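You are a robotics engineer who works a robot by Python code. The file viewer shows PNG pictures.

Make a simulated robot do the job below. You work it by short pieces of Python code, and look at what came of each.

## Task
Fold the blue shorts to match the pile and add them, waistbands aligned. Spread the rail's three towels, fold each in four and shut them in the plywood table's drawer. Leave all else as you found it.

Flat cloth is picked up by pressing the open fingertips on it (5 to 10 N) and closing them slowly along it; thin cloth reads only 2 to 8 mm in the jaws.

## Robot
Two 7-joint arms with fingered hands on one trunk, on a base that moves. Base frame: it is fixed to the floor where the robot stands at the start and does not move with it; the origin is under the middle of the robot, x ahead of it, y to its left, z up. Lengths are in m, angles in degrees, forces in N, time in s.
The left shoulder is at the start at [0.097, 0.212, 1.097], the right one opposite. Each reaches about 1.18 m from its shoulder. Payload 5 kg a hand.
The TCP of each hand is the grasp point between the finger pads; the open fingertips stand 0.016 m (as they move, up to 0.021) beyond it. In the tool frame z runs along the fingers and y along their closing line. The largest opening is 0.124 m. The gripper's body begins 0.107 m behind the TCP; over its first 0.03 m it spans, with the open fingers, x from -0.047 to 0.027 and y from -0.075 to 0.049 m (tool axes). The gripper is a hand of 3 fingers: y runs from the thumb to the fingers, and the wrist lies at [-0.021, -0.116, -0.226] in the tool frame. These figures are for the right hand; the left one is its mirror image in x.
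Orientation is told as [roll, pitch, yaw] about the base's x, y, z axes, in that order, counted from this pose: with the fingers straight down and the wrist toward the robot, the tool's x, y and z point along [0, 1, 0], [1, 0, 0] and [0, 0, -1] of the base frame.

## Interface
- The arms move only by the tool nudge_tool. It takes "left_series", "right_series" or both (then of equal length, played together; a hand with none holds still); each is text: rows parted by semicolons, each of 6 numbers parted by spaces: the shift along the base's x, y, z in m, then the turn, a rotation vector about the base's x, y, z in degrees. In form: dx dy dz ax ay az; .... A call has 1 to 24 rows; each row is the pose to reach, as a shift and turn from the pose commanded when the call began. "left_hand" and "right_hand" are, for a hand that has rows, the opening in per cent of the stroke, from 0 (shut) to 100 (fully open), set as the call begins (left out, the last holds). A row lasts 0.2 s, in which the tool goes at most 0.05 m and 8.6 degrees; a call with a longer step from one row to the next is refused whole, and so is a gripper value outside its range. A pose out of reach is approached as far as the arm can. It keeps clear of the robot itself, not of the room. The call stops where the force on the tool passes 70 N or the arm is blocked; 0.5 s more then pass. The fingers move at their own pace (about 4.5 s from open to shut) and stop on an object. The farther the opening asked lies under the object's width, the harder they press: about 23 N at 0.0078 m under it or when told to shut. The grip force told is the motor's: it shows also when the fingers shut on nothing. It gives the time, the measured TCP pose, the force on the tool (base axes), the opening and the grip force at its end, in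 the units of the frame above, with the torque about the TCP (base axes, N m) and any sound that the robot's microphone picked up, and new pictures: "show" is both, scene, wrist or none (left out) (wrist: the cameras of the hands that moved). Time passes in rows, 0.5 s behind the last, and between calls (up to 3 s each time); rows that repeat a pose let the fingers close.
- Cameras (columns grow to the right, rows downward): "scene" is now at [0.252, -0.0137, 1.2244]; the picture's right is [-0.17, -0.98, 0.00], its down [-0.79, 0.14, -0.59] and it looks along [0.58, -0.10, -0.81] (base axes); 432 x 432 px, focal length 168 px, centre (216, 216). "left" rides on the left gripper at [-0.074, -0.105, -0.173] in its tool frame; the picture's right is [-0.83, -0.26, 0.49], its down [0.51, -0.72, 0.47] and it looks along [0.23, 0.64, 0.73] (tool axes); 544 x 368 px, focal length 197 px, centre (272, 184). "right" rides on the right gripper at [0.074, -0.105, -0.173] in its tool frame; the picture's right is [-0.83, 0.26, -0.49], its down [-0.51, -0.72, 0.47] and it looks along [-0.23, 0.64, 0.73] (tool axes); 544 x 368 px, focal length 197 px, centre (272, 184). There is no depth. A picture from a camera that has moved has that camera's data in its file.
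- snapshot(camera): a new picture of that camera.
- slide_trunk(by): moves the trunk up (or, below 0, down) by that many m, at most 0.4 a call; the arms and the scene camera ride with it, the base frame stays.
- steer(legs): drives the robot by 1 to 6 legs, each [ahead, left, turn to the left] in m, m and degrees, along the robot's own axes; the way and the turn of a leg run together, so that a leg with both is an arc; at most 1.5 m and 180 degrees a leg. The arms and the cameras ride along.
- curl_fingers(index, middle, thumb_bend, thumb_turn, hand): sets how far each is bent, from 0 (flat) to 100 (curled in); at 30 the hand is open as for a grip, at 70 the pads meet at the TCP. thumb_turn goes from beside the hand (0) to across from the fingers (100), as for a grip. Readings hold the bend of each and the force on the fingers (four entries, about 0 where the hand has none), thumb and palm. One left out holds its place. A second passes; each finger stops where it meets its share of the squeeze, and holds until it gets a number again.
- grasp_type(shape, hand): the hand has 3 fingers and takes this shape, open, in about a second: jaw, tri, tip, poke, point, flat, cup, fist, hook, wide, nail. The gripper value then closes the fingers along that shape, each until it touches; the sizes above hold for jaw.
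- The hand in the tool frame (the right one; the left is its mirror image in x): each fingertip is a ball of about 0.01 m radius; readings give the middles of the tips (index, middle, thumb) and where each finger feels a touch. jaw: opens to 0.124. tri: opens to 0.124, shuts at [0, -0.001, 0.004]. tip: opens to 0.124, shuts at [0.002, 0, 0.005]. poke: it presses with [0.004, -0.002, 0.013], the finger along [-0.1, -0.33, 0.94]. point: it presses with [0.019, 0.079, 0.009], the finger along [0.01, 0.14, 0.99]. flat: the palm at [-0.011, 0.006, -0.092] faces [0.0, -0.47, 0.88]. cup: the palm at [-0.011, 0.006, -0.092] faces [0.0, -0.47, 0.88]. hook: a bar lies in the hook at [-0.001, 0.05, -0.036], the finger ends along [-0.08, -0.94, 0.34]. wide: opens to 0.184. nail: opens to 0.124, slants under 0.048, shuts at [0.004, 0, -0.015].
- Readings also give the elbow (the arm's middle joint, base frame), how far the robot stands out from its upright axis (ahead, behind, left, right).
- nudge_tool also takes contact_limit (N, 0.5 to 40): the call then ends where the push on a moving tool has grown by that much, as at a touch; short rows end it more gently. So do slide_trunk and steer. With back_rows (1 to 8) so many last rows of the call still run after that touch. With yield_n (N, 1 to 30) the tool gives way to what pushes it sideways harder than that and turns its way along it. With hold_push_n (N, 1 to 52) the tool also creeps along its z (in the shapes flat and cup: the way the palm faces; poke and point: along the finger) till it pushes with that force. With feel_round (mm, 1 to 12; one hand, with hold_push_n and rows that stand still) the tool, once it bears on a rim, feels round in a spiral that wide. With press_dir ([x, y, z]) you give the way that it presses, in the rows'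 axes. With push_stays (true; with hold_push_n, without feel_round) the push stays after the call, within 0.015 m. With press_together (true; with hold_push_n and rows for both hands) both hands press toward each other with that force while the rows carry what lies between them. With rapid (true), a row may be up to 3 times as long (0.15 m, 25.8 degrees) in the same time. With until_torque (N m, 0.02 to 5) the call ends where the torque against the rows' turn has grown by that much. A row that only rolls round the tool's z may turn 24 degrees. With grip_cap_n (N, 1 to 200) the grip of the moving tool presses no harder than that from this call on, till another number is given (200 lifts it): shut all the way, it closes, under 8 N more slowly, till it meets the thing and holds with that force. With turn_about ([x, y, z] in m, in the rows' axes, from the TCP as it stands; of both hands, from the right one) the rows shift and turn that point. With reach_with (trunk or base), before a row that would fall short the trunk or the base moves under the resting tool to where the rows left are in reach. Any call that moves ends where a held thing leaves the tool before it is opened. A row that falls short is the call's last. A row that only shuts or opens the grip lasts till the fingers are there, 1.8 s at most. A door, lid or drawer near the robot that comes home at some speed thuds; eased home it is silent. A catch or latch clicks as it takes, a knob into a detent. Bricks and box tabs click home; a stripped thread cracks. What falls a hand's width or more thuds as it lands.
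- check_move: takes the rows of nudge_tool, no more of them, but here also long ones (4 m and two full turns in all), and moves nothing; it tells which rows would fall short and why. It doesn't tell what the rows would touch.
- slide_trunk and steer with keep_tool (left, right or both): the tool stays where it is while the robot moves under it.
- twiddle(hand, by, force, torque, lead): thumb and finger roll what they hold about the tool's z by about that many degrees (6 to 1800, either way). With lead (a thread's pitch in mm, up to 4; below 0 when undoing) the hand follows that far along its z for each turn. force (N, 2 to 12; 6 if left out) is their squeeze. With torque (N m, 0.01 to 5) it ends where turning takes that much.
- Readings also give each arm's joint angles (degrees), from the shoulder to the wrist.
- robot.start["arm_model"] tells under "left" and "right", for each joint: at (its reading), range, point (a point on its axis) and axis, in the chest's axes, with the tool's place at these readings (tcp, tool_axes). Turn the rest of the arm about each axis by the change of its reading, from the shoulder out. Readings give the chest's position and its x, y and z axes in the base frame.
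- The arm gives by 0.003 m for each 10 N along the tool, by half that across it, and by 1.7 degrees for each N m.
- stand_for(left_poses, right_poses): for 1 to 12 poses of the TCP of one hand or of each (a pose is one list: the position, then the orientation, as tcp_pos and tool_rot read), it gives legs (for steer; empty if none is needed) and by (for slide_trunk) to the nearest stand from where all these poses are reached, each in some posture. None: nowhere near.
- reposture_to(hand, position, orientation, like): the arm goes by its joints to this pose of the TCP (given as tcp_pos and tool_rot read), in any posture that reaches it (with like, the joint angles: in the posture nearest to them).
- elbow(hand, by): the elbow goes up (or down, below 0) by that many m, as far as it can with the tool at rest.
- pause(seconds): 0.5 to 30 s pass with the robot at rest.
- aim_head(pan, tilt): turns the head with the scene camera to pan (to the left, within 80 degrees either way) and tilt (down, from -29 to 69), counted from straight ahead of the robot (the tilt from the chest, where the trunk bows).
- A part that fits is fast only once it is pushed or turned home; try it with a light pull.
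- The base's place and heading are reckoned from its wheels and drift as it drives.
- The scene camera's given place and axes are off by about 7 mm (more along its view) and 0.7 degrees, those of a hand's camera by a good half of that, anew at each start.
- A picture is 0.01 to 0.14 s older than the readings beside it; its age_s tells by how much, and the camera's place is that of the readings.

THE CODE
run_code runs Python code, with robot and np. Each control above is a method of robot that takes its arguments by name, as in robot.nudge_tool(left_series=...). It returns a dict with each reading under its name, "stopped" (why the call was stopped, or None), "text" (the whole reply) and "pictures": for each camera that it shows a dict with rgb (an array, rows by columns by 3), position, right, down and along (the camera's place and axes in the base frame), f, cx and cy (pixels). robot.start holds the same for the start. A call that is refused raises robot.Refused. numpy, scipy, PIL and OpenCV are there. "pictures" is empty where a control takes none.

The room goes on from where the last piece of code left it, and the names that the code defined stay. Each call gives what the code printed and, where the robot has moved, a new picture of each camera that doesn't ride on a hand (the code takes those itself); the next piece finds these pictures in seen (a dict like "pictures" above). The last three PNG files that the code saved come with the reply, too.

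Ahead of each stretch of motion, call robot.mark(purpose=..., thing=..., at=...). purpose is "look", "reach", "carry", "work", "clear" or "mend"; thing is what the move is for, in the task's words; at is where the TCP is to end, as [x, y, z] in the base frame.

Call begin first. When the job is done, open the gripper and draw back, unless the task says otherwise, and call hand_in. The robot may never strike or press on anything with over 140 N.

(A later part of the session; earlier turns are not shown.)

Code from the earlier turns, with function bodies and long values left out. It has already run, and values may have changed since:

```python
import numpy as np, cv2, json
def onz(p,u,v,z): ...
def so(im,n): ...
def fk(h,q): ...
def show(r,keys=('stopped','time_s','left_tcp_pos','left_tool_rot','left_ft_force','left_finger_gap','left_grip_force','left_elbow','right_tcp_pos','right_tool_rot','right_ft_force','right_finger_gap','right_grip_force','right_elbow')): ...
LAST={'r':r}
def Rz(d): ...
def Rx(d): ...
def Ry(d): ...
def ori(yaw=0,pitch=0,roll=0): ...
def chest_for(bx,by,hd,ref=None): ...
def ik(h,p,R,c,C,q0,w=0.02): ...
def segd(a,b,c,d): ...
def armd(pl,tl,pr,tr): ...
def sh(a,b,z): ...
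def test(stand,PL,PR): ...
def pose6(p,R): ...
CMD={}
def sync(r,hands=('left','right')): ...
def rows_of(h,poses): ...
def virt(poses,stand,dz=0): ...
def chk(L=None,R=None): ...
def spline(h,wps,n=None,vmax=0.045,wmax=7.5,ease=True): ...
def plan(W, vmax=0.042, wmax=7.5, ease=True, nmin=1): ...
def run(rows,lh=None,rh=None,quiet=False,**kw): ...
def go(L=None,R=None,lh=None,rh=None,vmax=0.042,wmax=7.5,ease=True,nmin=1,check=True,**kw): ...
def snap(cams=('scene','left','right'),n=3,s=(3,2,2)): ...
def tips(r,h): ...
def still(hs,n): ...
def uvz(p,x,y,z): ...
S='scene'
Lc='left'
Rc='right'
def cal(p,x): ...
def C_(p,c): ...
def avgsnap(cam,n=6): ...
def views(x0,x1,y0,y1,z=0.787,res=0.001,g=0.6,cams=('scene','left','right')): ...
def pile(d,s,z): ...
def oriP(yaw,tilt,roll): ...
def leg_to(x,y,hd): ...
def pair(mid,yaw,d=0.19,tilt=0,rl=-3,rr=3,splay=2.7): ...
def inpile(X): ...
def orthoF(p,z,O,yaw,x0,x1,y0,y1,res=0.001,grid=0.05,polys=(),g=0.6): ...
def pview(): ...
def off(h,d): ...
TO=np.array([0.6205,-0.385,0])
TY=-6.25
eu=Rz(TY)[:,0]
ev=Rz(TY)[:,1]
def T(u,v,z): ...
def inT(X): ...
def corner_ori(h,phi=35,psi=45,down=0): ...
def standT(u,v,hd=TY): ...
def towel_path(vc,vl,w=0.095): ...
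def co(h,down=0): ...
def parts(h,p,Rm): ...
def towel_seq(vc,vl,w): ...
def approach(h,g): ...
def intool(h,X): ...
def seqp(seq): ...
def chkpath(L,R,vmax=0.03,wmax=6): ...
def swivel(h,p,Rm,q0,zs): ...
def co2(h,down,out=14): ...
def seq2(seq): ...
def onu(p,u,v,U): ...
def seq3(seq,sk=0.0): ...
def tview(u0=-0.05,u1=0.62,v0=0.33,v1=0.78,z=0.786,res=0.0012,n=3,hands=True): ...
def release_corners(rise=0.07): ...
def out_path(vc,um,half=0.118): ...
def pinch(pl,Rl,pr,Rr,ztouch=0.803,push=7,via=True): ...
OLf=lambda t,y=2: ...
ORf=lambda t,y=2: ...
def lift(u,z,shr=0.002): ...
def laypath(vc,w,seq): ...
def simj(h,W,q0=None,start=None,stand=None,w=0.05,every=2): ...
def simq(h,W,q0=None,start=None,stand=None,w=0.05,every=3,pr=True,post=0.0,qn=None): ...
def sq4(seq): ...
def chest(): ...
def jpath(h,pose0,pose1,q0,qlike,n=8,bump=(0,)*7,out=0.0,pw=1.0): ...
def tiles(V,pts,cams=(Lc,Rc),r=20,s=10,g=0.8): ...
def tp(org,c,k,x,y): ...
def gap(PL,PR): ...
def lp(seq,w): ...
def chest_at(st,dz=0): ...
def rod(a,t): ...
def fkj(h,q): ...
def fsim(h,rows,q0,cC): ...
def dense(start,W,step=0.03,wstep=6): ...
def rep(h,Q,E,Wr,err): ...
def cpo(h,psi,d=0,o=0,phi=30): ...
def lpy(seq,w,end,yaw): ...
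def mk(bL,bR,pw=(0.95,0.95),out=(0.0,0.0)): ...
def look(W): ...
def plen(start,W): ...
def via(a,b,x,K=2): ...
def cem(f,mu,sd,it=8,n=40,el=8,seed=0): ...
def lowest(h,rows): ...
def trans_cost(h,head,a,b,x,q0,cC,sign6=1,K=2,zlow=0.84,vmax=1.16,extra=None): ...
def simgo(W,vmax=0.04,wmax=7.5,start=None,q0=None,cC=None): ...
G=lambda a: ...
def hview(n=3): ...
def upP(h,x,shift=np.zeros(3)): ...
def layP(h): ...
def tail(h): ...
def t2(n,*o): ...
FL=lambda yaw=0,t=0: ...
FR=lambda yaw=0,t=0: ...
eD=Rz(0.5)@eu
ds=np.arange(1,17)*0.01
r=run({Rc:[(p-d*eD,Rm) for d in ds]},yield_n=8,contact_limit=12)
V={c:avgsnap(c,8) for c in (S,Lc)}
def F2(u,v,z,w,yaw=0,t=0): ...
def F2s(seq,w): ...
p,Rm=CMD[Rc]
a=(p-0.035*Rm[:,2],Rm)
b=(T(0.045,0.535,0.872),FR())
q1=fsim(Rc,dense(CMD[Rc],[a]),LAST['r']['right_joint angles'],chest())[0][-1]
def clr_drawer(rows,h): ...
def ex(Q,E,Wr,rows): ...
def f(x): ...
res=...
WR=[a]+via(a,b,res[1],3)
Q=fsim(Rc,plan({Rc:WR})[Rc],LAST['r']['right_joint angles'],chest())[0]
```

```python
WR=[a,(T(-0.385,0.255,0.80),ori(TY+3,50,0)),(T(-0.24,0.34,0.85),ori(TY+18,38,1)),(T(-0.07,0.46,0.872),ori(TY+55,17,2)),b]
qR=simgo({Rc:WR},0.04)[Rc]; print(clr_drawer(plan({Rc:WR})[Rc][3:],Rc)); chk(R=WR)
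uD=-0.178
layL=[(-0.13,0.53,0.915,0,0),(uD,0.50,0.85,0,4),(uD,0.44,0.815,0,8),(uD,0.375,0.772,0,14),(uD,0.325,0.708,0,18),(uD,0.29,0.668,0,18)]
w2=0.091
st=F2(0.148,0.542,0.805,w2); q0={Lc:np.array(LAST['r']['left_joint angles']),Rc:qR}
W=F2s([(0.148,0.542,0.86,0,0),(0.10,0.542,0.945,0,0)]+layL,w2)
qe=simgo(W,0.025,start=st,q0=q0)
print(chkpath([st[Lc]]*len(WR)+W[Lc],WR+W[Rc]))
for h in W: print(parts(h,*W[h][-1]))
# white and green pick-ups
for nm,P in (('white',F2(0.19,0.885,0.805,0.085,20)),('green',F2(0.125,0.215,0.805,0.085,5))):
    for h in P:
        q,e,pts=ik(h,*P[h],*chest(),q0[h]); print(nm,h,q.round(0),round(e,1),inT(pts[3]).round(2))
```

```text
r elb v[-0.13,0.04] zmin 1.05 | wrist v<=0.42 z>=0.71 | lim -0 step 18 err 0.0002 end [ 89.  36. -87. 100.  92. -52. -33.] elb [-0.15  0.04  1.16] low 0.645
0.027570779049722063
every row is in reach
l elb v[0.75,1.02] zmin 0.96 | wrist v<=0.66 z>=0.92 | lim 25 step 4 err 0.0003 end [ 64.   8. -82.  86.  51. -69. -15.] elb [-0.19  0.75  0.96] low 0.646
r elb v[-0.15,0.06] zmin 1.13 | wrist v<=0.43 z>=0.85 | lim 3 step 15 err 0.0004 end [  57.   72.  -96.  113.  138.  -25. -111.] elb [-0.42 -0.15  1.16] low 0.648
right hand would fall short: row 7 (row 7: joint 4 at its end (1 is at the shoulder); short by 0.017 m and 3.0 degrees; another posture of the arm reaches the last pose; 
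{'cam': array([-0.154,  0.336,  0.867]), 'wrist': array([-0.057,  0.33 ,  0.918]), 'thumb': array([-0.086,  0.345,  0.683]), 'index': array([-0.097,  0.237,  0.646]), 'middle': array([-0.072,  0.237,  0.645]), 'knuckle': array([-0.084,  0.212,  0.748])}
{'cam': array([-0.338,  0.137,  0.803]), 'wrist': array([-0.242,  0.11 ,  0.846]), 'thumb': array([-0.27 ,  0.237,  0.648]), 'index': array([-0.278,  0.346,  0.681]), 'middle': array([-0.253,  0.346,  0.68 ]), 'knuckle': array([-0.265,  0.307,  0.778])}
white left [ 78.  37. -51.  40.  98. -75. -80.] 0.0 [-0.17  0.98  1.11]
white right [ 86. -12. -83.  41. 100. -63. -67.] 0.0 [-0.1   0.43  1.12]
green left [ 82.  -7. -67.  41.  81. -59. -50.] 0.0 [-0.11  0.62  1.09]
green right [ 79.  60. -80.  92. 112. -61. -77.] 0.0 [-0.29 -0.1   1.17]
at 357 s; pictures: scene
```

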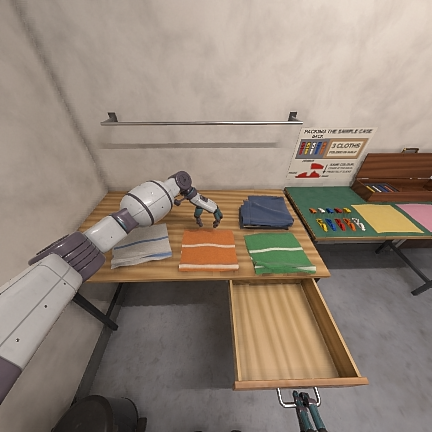

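```python
print(inT(np.array(LAST['r']['chest position'])), inT(chest()[1]@fk(Rc,LAST['r']['right_joint angles'])[2][1]+chest()[0]))
WR=[a,(T(-0.385,0.235,0.79),ori(TY+2,56,0)),(T(-0.20,0.33,0.845),ori(TY+15,42,1)),(T(-0.06,0.46,0.865),ori(TY+52,18,2)),b]
rows=plan({Rc:WR})[Rc]; Q=fsim(Rc,rows,LAST['r']['right_joint angles'],chest())[0]; print(Q[:,3].max(),clr_drawer(rows[3:],Rc),Q[-1].round(0)); qR=Q[-1]
print(chkpath([CMD[Lc]]*5,WR))
rows=dense(st[Rc],W[Rc]); Q,E,Wr,err=fsim(Rc,rows,qR,chest())
for i in range(0,len(rows),2): print(inT(rows[i][0]).round(2),Q[i].round(0),E[i].round(2))
```

```text
[-0.5438  0.5037  1.3134] [-0.5247  0.292   1.3065]
140.3521308536027 0.01920634740328475 [ 92.  36. -91. 100.  94. -49. -34.]
every row is in reach
[0.06 0.54 0.83] [ 89.  34. -92.  95.  94. -48. -37.] [-0.14  0.06  1.16]
[0.05 0.54 0.88] [ 93.  36. -91. 100.  94. -50. -32.] [-0.13  0.04  1.18]
[0.02 0.54 0.92] [ 95.  38. -90. 106.  94. -51. -27.] [-0.14  0.03  1.2 ]
[-0.02  0.54  0.94] [ 96.  40. -91. 113.  91. -51. -21.] [-0.15  0.01  1.21]
[-0.08  0.54  0.93] [ 96.  42. -93. 121.  84. -49. -14.] [-0.16 -0.    1.21]
[-0.13  0.53  0.93] [ 94.  44. -95. 129.  77. -48.  -6.] [-0.17 -0.02  1.2 ]
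[-0.19  0.53  0.92] [ 92.  46. -96. 136.  68. -49.   2.] [-0.18 -0.02  1.19]
[-0.24  0.52  0.89] [ 87.  48. -98. 140.  59. -47.   5.] [-0.21 -0.04  1.17]
[-0.27  0.5   0.85] [  81.   53. -101.  140.   51.  -42.    3.] [-0.25 -0.07  1.14]
[-0.27  0.46  0.83] [  80.   60. -105.  139.   55.  -33.   -7.] [-0.29 -0.1   1.16]
[-0.27  0.42  0.8 ] [  82.   65. -111.  135.   66.  -23.  -23.] [-0.33 -0.13  1.19]
[-0.27  0.37  0.77] [  86.   69. -120.  130.   95.  -15.  -57.] [-0.35 -0.14  1.21]
[-0.27  0.34  0.73] [  74.   71. -111.  123.  123.  -18.  -90.] [-0.38 -0.15  1.19]
[-0.27  0.31  0.69] [  63.   72. -102.  116.  136.  -22. -108.] [-0.41 -0.15  1.17]
at 357 s; pictures: scene
```

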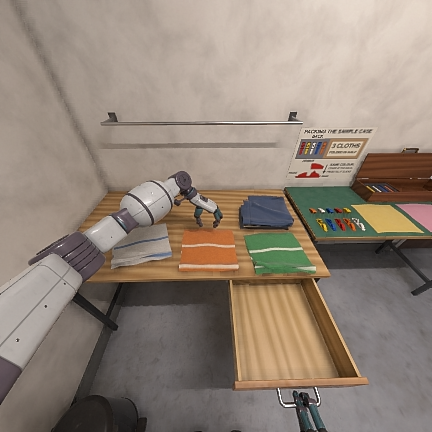

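```python
robot.mark(purpose='clear',thing='drawer',at=list(a[0].round(3)))
p,Rm=CMD[Rc]
r=run({Rc:[(p+0.002*eD,Rm)]*5},rh=26)
robot.mark(purpose='reach',thing='orange towel',at=list(b[0].round(3)))
WR=[(p-0.038*Rm[:,2],Rm),(T(-0.392,0.235,0.795),ori(TY+2,56,0)),(T(-0.21,0.325,0.85),ori(TY+14,43,1)),(T(-0.06,0.46,0.868),ori(TY+52,18,2)),b]
r=go(R=WR,rh=42,vmax=0.038)
if r:
    print(r['right_joint angles'],r['stands out'])
    V=tview(-0.05,0.35,0.35,0.75,z=0.79,res=0.0008)
```

```text
stopped=None | time_s=358.2 | Ltcp_pos=[0.9122, 0.1307, 0.8756] | Ltool_rot=[-2.1, -0.2, -96.2] | Lft_force=[-0.4, -0.2, -0.2] | Lfinger_gap=0.0464 | Lgrip_force=0.0 | Lelbow=[0.592, 0.498, 1.098] | Rtcp_pos=[0.283, -0.0954, 0.6847] | Rtool_rot=[-0.1, -58.1, -6.1] | Rft_force=[-1.4, -0.1, -0.4] | Rfinger_gap=0.0324 | Rgrip_force=0.1 | Relbow=[-0.145, -0.324, 1.0378]
>> ["right joints allow a turn about the tool's z of: [40.0, -160.0]"]
stopped=None | time_s=363.7 | Ltcp_pos=[0.9123, 0.1308, 0.8755] | Ltool_rot=[-2.1, -0.2, -96.2] | Lft_force=[-0.2, -0.2, -0.2] | Lfinger_gap=0.0464 | Lgrip_force=0.0 | Lelbow=[0.5919, 0.4979, 1.0991] | Rtcp_pos=[0.719, 0.1418, 0.8741] | Rtool_rot=[2.2, 0.1, 83.9] | Rft_force=[0.2, -0.1, 0.0] | Rfinger_gap=0.0516 | Rgrip_force=0.0 | Relbow=[0.4471, -0.311, 1.0731]
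>> ["right joints allow a turn about the tool's z of: [120.0, -120.0]"]
[74.3, 33.7, -67.5, 100.5, 82.7, -65.1, -33.7] [0.9, 0.26, 0.47, 0.54]
at 364 s; pictures: scene, o.png, h.png
```

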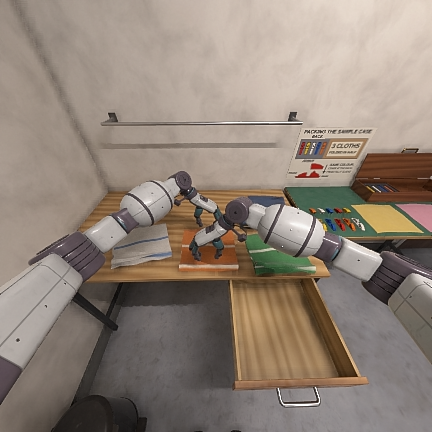

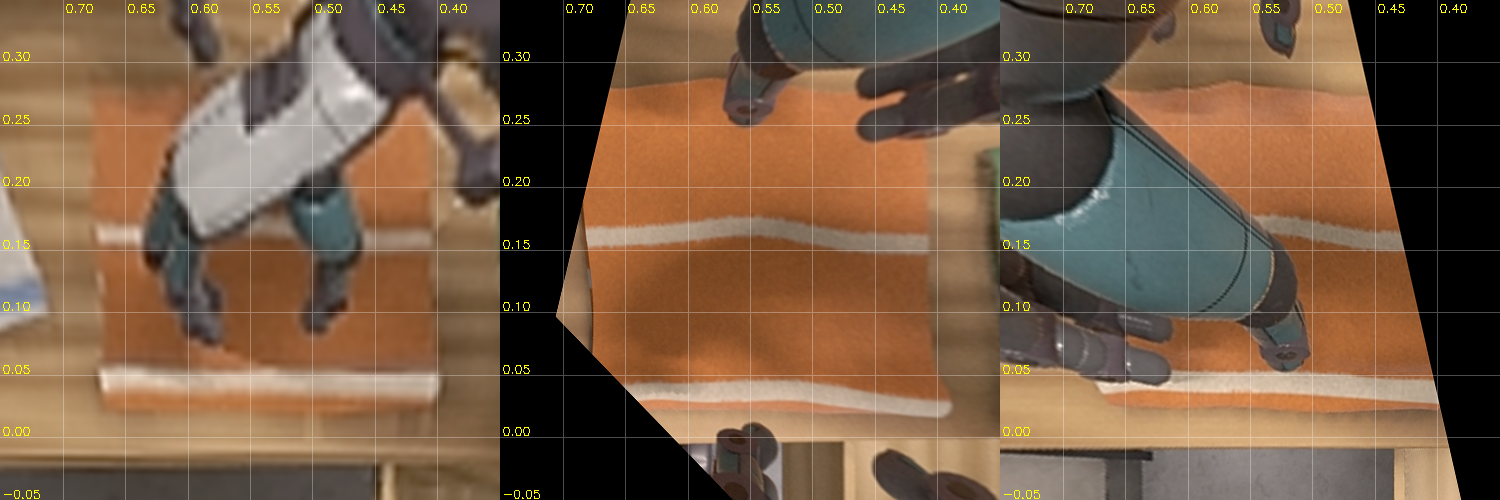

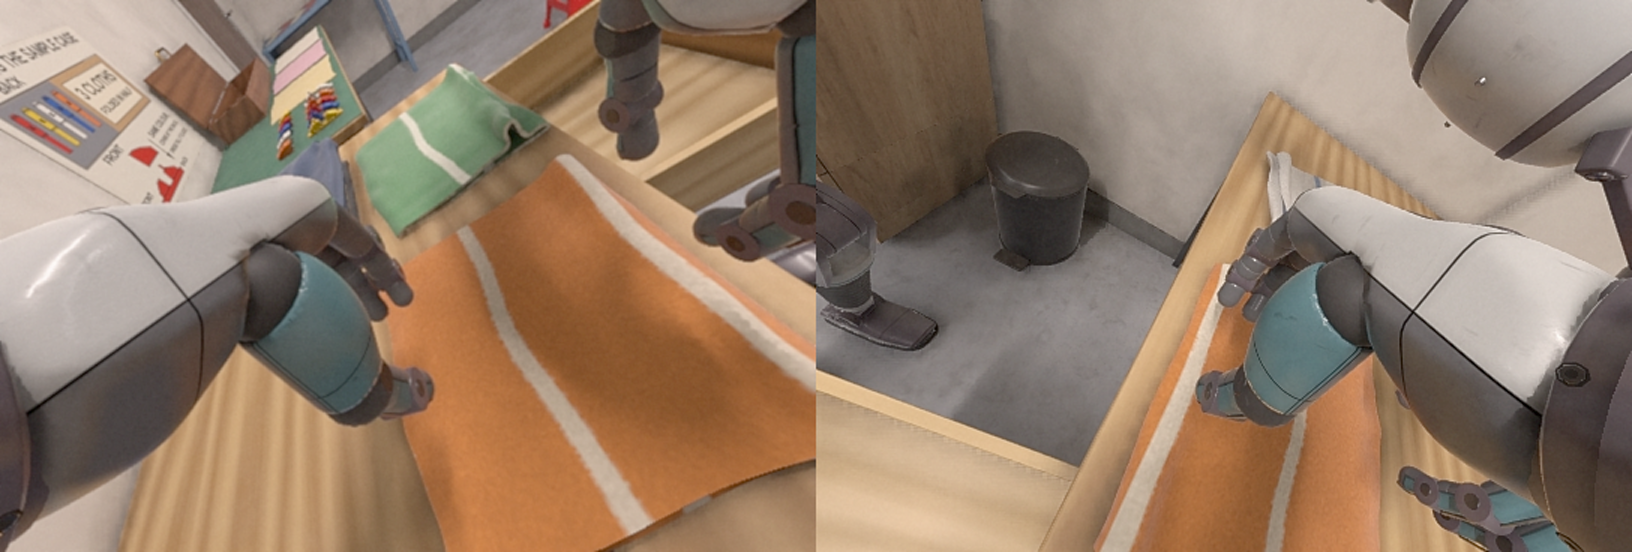

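```python
def pinch2(pl,Rl,pr,Rr,zl=0.807,zr=0.805,push=7,op=None):
    L=[(np.r_[pl[:2],zl+0.018],Rl),(np.r_[pl[:2],zl],Rl)]; R=[(np.r_[pr[:2],zr+0.018],Rr),(np.r_[pr[:2],zr],Rr)]
    r=go(L=L,R=R,vmax=0.014,lh=op,rh=op)
    if not r or r['stopped']: return r
    r=run(still((Lc,Rc),5),hold_push_n=push)
    r=run(still((Lc,Rc),6),lh=0,rh=0,hold_push_n=push)
    print(r['left_fingertips'],r['right_fingertips'])
    return r
robot.mark(purpose='work',thing='orange towel',at=list(T(0.056,0.545,0.803).round(3)))
r=pinch2(T(0.240,0.547,0),FL(),T(0.056,0.545,0),FR(),op=44)
V=tview(-0.05,0.35,0.35,0.75,z=0.79,res=0.0008)
```

```text
stopped=None | time_s=365.5 | Ltcp_pos=[0.9177, 0.1321, 0.8081] | Ltool_rot=[-2.0, -0.2, -96.2] | Lft_force=[-0.2, -1.0, 1.7] | Lfinger_gap=0.0532 | Lgrip_force=0.0 | Lelbow=[0.5859, 0.4779, 1.078] | Rtcp_pos=[0.7311, 0.1501, 0.8064] | Rtool_rot=[2.1, 0.1, 83.8] | Rft_force=[0.0, 0.0, 0.0] | Rfinger_gap=0.0548 | Rgrip_force=0.1 | Relbow=[0.445, -0.2899, 1.0481]
>> ["left joints allow a turn about the tool's z of: [40.0, -80.0]", "right joints allow a turn about the tool's z of: [130.0, -110.0]"]
stopped=None | time_s=366.8 | Ltcp_pos=[0.9178, 0.1317, 0.8061] | Ltool_rot=[-1.9, -0.3, -96.3] | Lft_force=[1.2, -0.6, 7.2] | Lfinger_gap=0.0548 | Lgrip_force=0.1 | Lelbow=[0.586, 0.4769, 1.0768] | Rtcp_pos=[0.7309, 0.1505, 0.8006] | Rtool_rot=[1.9, -0.1, 83.7] | Rft_force=[0.9, -1.0, 7.1] | Rfinger_gap=0.0536 | Rgrip_force=0.1 | Relbow=[0.443, -0.2889, 1.0449]
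>> ["left joints allow a turn about the tool's z of: [40.0, -80.0]", "right joints allow a turn about the tool's z of: [130.0, -110.0]"]
stopped=None | time_s=371.0 | Ltcp_pos=[0.9168, 0.1317, 0.8072] | Ltool_rot=[-2.0, -0.2, -96.2] | Lft_force=[-1.8, -1.2, 7.1] | Lfinger_gap=0.0 | Lgrip_force=23.6 | Lelbow=[0.5859, 0.4779, 1.0769] | Rtcp_pos=[0.7313, 0.1501, 0.8009] | Rtool_rot=[1.8, 0.0, 83.7] | Rft_force=[3.4, 0.0, 8.0] | Rfinger_gap=0.0 | Rgrip_force=23.6 | Relbow=[0.4439, -0.289, 1.045]
>> ["left joints allow a turn about the tool's z of: [40.0, -80.0]", "right joints allow a turn about the tool's z of: [130.0, -110.0]"]
[[-0.0104, 0.0046, 0.0054], [0.0164, 0.0027, 0.0045], [-0.0008, -0.0181, 0.0042]] [[0.0105, 0.0028, 0.0046], [-0.0154, 0.006, 0.0052], [-0.0026, -0.0181, 0.0028]]
at 371 s; pictures: scene, o.png, h.png
```

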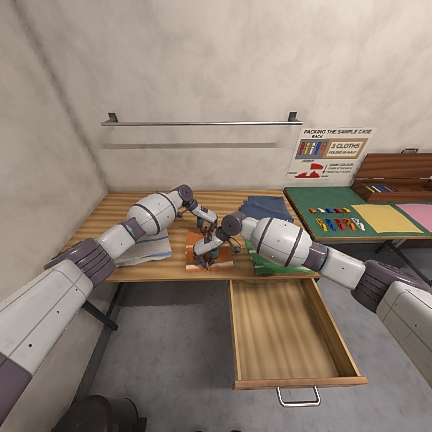

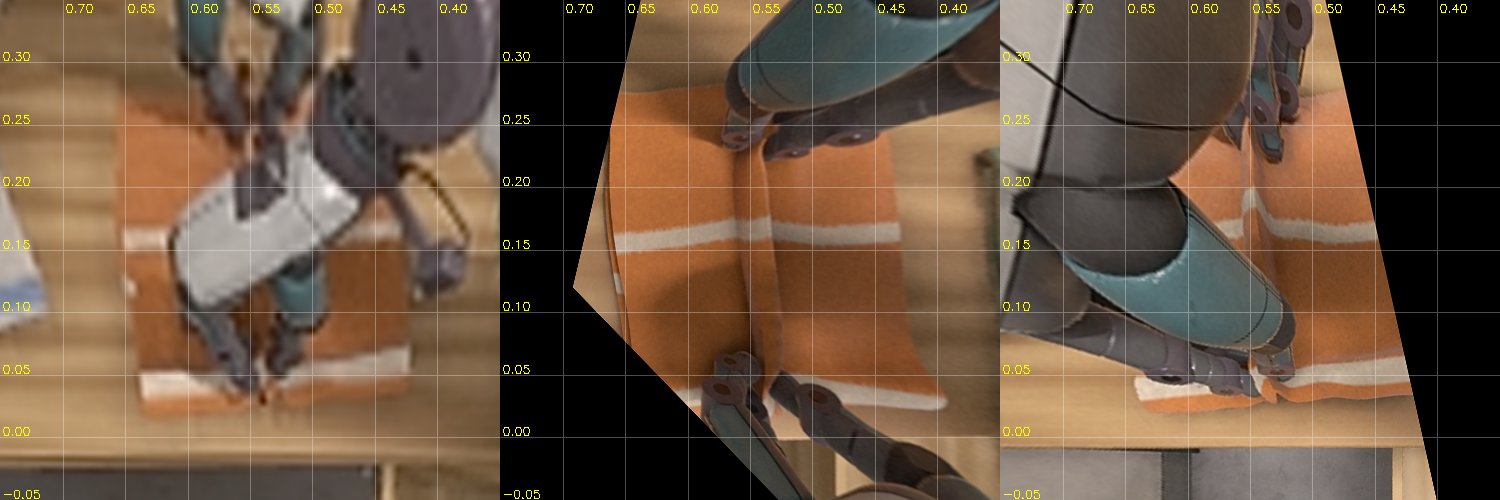

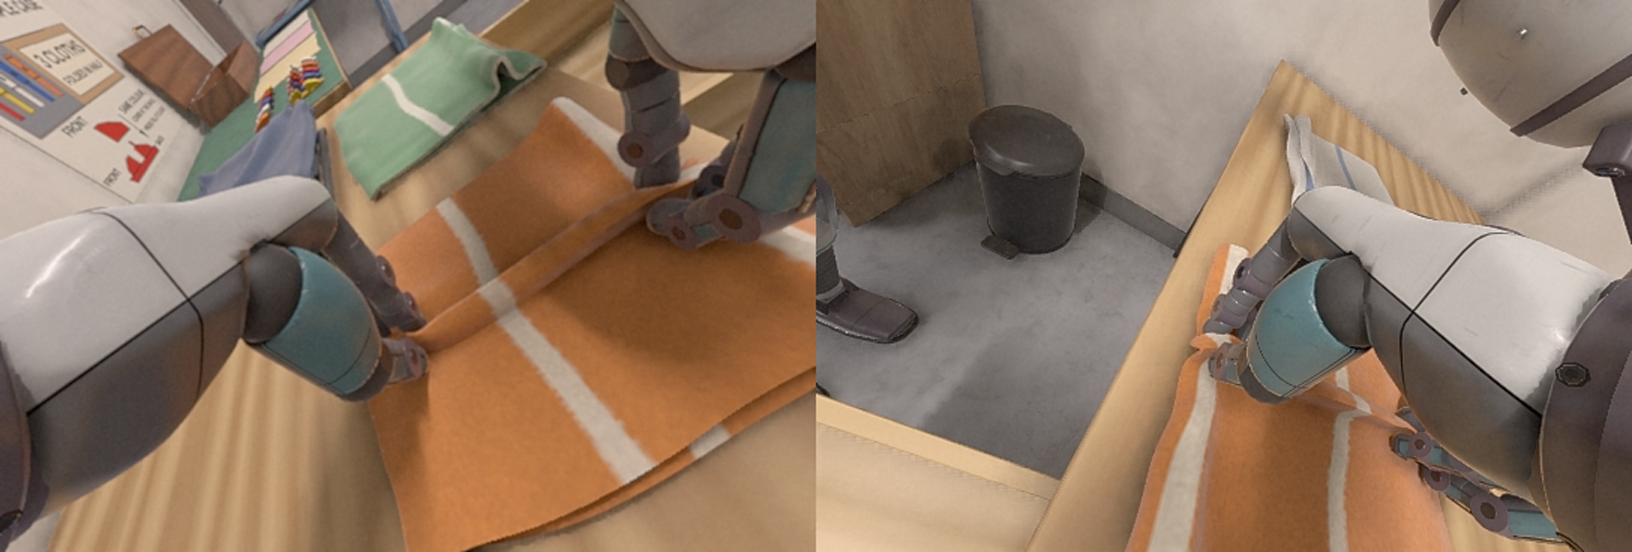

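```python
a_,b_=inT(CMD[Lc][0]),inT(CMD[Rc][0]); mid=(a_+b_)/2; w2=np.linalg.norm((a_-b_)[:2])/2-0.001; print(a_,b_,w2)
W=F2s([(mid[0],mid[1],0.85,0,0),(mid[0]-0.015,mid[1],0.925,0,0),(0.05,0.54,0.945,0,0)],w2)
q=simgo(W,0.022)
robot.mark(purpose='work',thing='orange towel',at=list(W[Rc][-1][0].round(3)))
r=go(L=W[Lc],R=W[Rc],vmax=0.022); sync(r)
V=snap(n=2,s=(3,2,2))
```

```text
[0.2383 0.5459 0.8072] [0.0519 0.544  0.8009] 0.0922051634835753
l elb v[0.86,0.95] zmin 1.08 | wrist v<=0.66 z>=1.04 | lim 38 step 5 err 0.0004 end [ 79.  32. -59.  87.  90. -75. -45.] elb [-0.16  0.95  1.11] low 0.812
r elb v[0.02,0.07] zmin 1.05 | wrist v<=0.43 z>=1.04 | lim 28 step 4 err 0.0004 end [ 76.  38. -67. 116.  80. -67. -20.] elb [-0.19  0.02  1.09] low 0.808
stopped=None | time_s=373.9 | Ltcp_pos=[0.8211, 0.1373, 0.9413] | Ltool_rot=[-1.9, 0.0, -96.1] | Lft_force=[-1.9, -0.3, -0.6] | Lfinger_gap=0.0 | Lgrip_force=23.6 | Lelbow=[0.566, 0.573, 1.1042] | Rtcp_pos=[0.6369, 0.1566, 0.94] | Rtool_rot=[2.1, 0.0, 83.8] | Rft_force=[1.8, -0.2, -0.8] | Rfinger_gap=0.0 | Rgrip_force=23.5 | Relbow=[0.433, -0.338, 1.089]
>> ["left joints allow a turn about the tool's z of: [140.0, -70.0]", "right joints allow a turn about the tool's z of: [100.0, -110.0]"]
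at 376 s; pictures: scene, s.png, l.png, r.png
```

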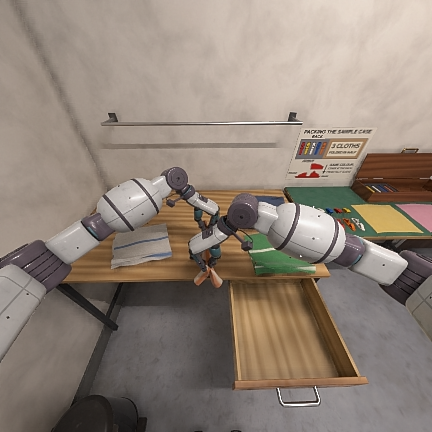

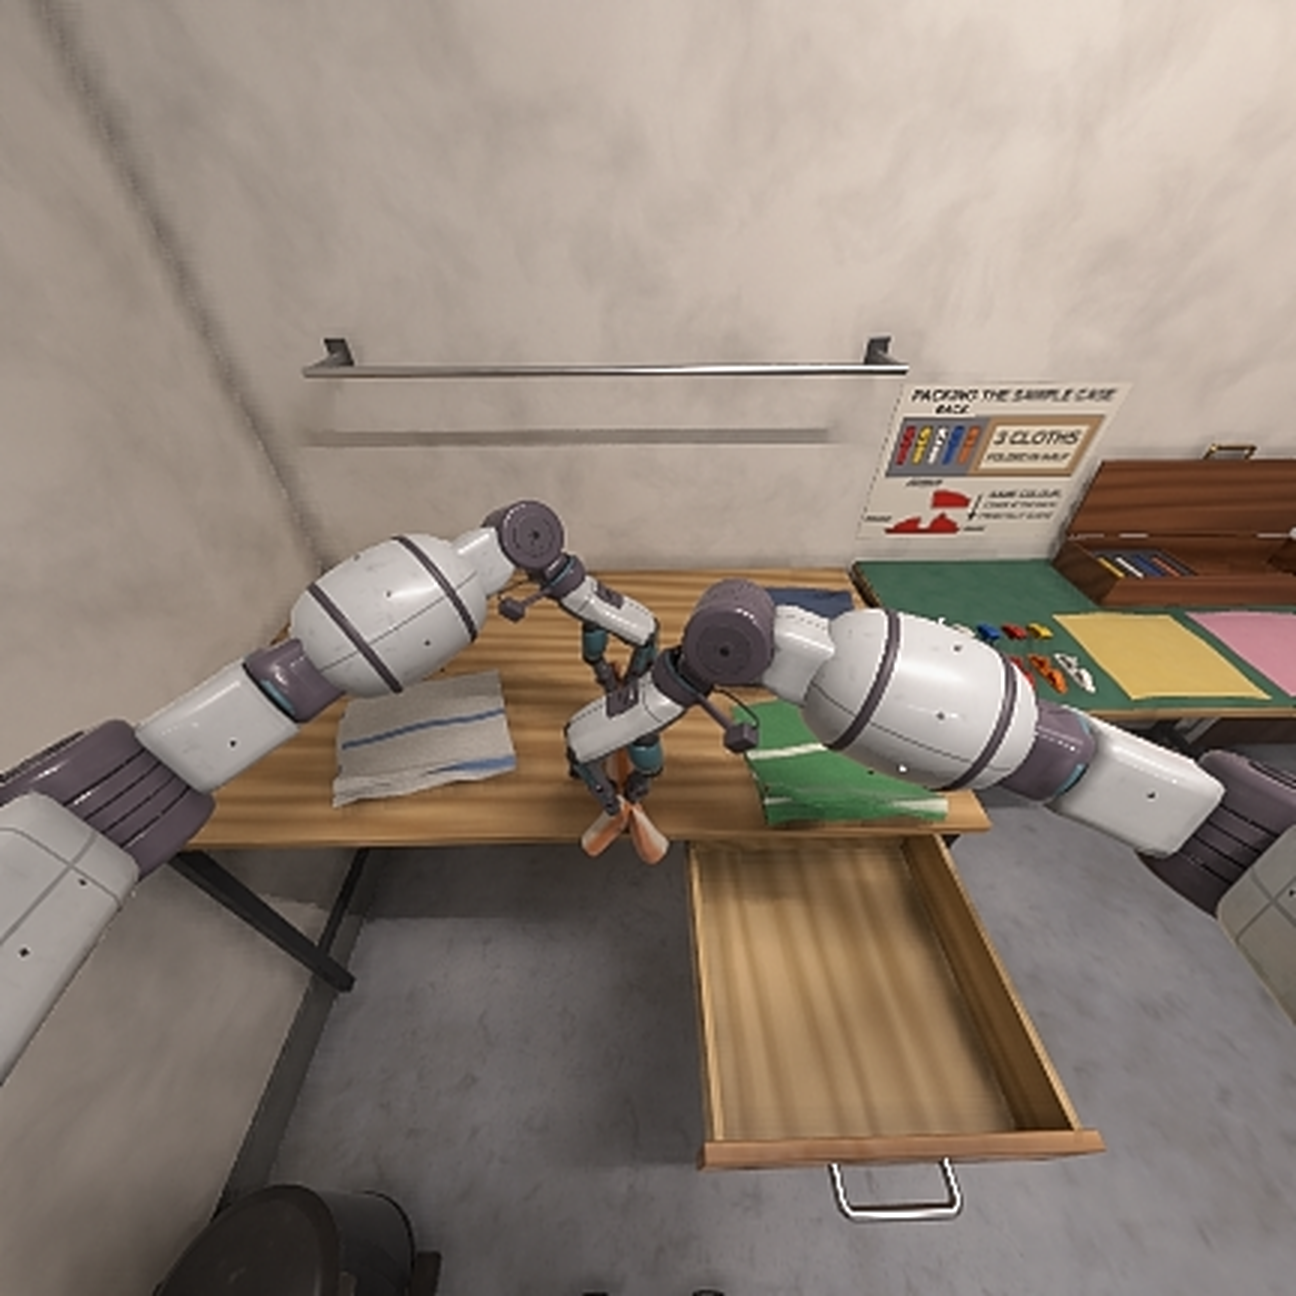

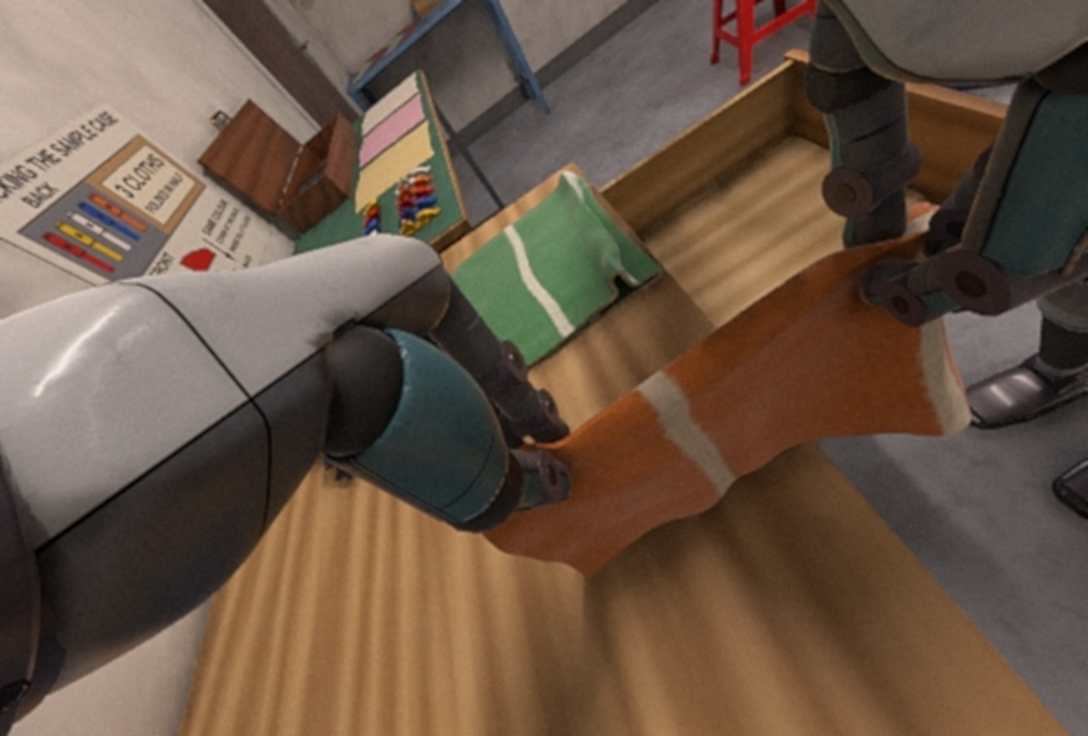

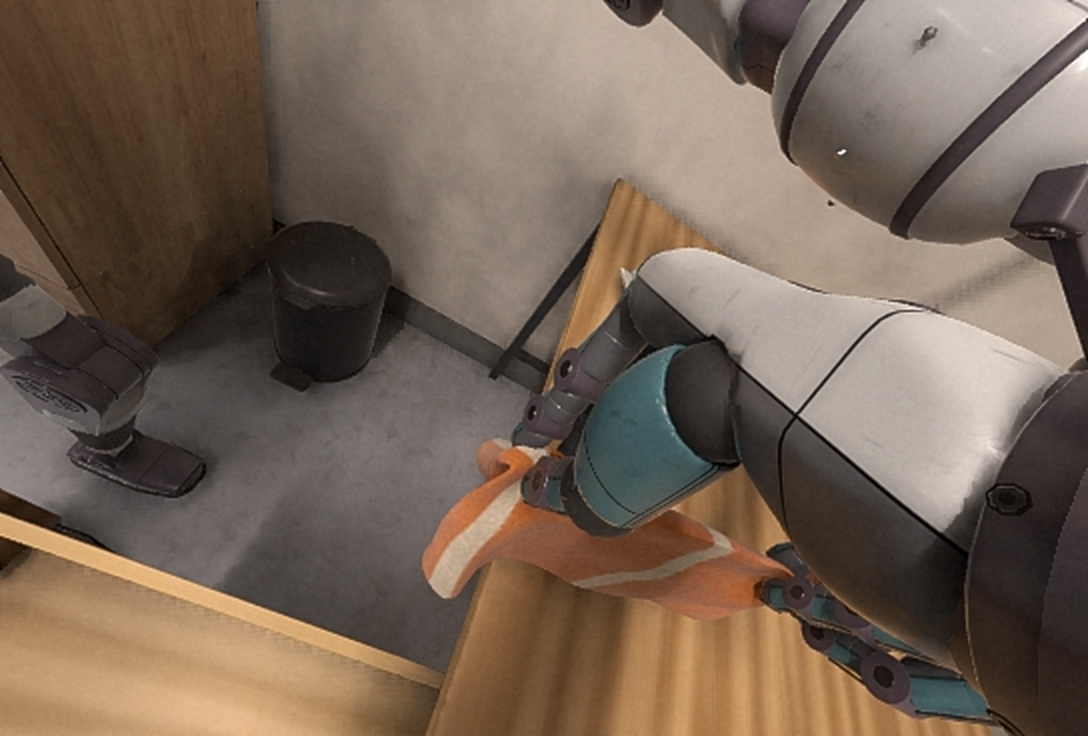

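```python
print(inT(CMD[Lc][0]).round(3),inT(CMD[Rc][0]).round(3))
t2('near left',(S,590,853),(Lc,968,425)); t2('near right',(S,657,862),(Rc,443,597))
print('cabinet',inT(onz(V[Rc],150/2,345/2,0)).round(2),inT(onz(V[Rc],275/2,250/2,0)).round(2),'toe',inT(onz(V[Rc],203/2,480/2,0.02)).round(2))
uD=-0.172
layL=[(-0.09,0.53,0.925,0,0),(uD+0.01,0.515,0.865,0,2),(uD,0.48,0.822,0,5),(uD,0.425,0.798,0,9),(uD,0.37,0.762,0,14),(uD,0.325,0.708,0,18),(uD,0.288,0.668,0,18)]
W=F2s(layL,w2); q=simgo(W,0.022); print(chkpath(W[Lc],W[Rc]))
Q,E,Wr,err=fsim(Rc,plan(W,0.022)[Rc],LAST['r']['right_joint angles'],chest()); print(Q[::3].round(0))
for h in W:
    for k in (3,4,5,6): print(h[0],{n:v.tolist() for n,v in parts(h,*W[h][k]).items() if n in('cam','wrist','knuckle')})
```

```text
[0.143 0.541 0.941] [-0.043  0.54   0.94 ]
near left [-0.0601  0.5858  0.8281] [0.0075, 0.0075]
near right [-0.0179  0.4874  0.7151] [0.0018, 0.0018]
cabinet [-0.76  0.83  0.  ] [-0.76  1.26  0.  ] toe [-0.46  0.61  0.02]
l elb v[0.75,1.01] zmin 0.97 | wrist v<=0.66 z>=0.92 | lim 26 step 4 err 0.0003 end [ 65.   8. -82.  85.  52. -69. -16.] elb [-0.19  0.75  0.97] low 0.646
r elb v[-0.15,0.02] zmin 1.04 | wrist v<=0.42 z>=0.85 | lim 4 step 11 err 0.0003 end [  38.   71.  -73.  112.  126.  -31. -102.] elb [-0.46 -0.15  1.13] low 0.648
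every row is in reach
[[  75.   38.  -67.  118.   79.  -67.  -19.]
 [  72.   41.  -68.  128.   74.  -67.  -12.]
 [  68.   44.  -70.  135.   67.  -66.   -7.]
 [  61.   48.  -73.  140.   59.  -61.   -7.]
 [  54.   55.  -75.  138.   57.  -50.  -15.]
 [  52.   65.  -77.  134.   69.  -37.  -32.]
 [  50.   71.  -79.  128.   94.  -27.  -62.]
 [  42.   71.  -76.  118.  118.  -28.  -91.]
 [  38.   71.  -73.  112.  126.  -31. -102.]]
l {'cam': [-0.147, 0.502, 0.988], 'wrist': [-0.05, 0.504, 1.038], 'knuckle': [-0.077, 0.36, 0.889]}
l {'cam': [-0.147, 0.43, 0.958], 'wrist': [-0.05, 0.428, 1.008], 'knuckle': [-0.077, 0.297, 0.847]}
l {'cam': [-0.147, 0.371, 0.907], 'wrist': [-0.05, 0.365, 0.958], 'knuckle': [-0.077, 0.247, 0.788]}
l {'cam': [-0.147, 0.334, 0.867], 'wrist': [-0.05, 0.328, 0.918], 'knuckle': [-0.077, 0.21, 0.748]}
r {'cam': [-0.333, 0.294, 0.955], 'wrist': [-0.236, 0.275, 1.002], 'knuckle': [-0.26, 0.459, 0.905]}
r {'cam': [-0.333, 0.226, 0.907], 'wrist': [-0.237, 0.203, 0.952], 'knuckle': [-0.26, 0.394, 0.871]}
r {'cam': [-0.334, 0.172, 0.843], 'wrist': [-0.237, 0.145, 0.886], 'knuckle': [-0.26, 0.342, 0.818]}
r {'cam': [-0.334, 0.135, 0.803], 'wrist': [-0.237, 0.108, 0.846], 'knuckle': [-0.26, 0.305, 0.778]}
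at 376 s; pictures: scene
```

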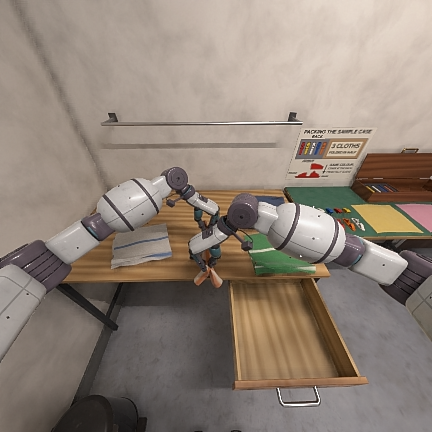

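```python
layL=[(-0.135,0.538,0.915,0,0),(uD+0.003,0.535,0.865,0,2),(uD,0.505,0.83,0,4),(uD,0.43,0.80,0,9),(uD,0.37,0.762,0,14),(uD,0.325,0.71,0,18),(uD,0.286,0.672,0,18)]
W=F2s(layL,w2); q=simgo(W,0.022)
robot.mark(purpose='carry',thing='orange towel',at=list(W[Rc][-1][0].round(3)))
r=go(L=W[Lc],R=W[Rc],vmax=0.022)
if r:
    print(r['left_joint angles'],r['right_joint angles'])
    V=snap(n=3,s=(3,2,2))
```

```text
l elb v[0.74,1.03] zmin 0.97 | wrist v<=0.66 z>=0.92 | lim 25 step 5 err 0.0004 end [ 65.   8. -81.  85.  52. -69. -16.] elb [-0.19  0.74  0.97] low 0.650
r elb v[-0.15,0.02] zmin 1.03 | wrist v<=0.43 z>=0.85 | lim 4 step 10 err 0.0003 end [  39.   71.  -74.  112.  126.  -30. -102.] elb [-0.46 -0.15  1.14] low 0.652
stopped=None | time_s=382.5 | Ltcp_pos=[0.5728, -0.0916, 0.6717] | Ltool_rot=[-2.2, 17.8, -96.9] | Lft_force=[-1.5, 0.4, 0.7] | Lfinger_gap=0.0 | Lgrip_force=22.9 | Lelbow=[0.5149, 0.3759, 0.968] | Rtcp_pos=[0.389, -0.0719, 0.6726] | Rtool_rot=[2.2, -17.8, 83.1] | Rft_force=[0.9, -0.2, 2.5] | Rfinger_gap=0.0 | Rgrip_force=23.0 | Relbow=[0.1478, -0.4851, 1.1341]
>> ["left joints allow a turn about the tool's z of: [110.0, -70.0]", "right joints allow a turn about the tool's z of: [100.0, -110.0]"]
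[64.7, 7.8, -81.4, 85.2, 52.2, -69.2, -16.3] [37.9, 71.5, -72.4, 112.6, 125.3, -30.8, -101.4]
at 383 s; pictures: scene, s.png, l.png, r.png
```

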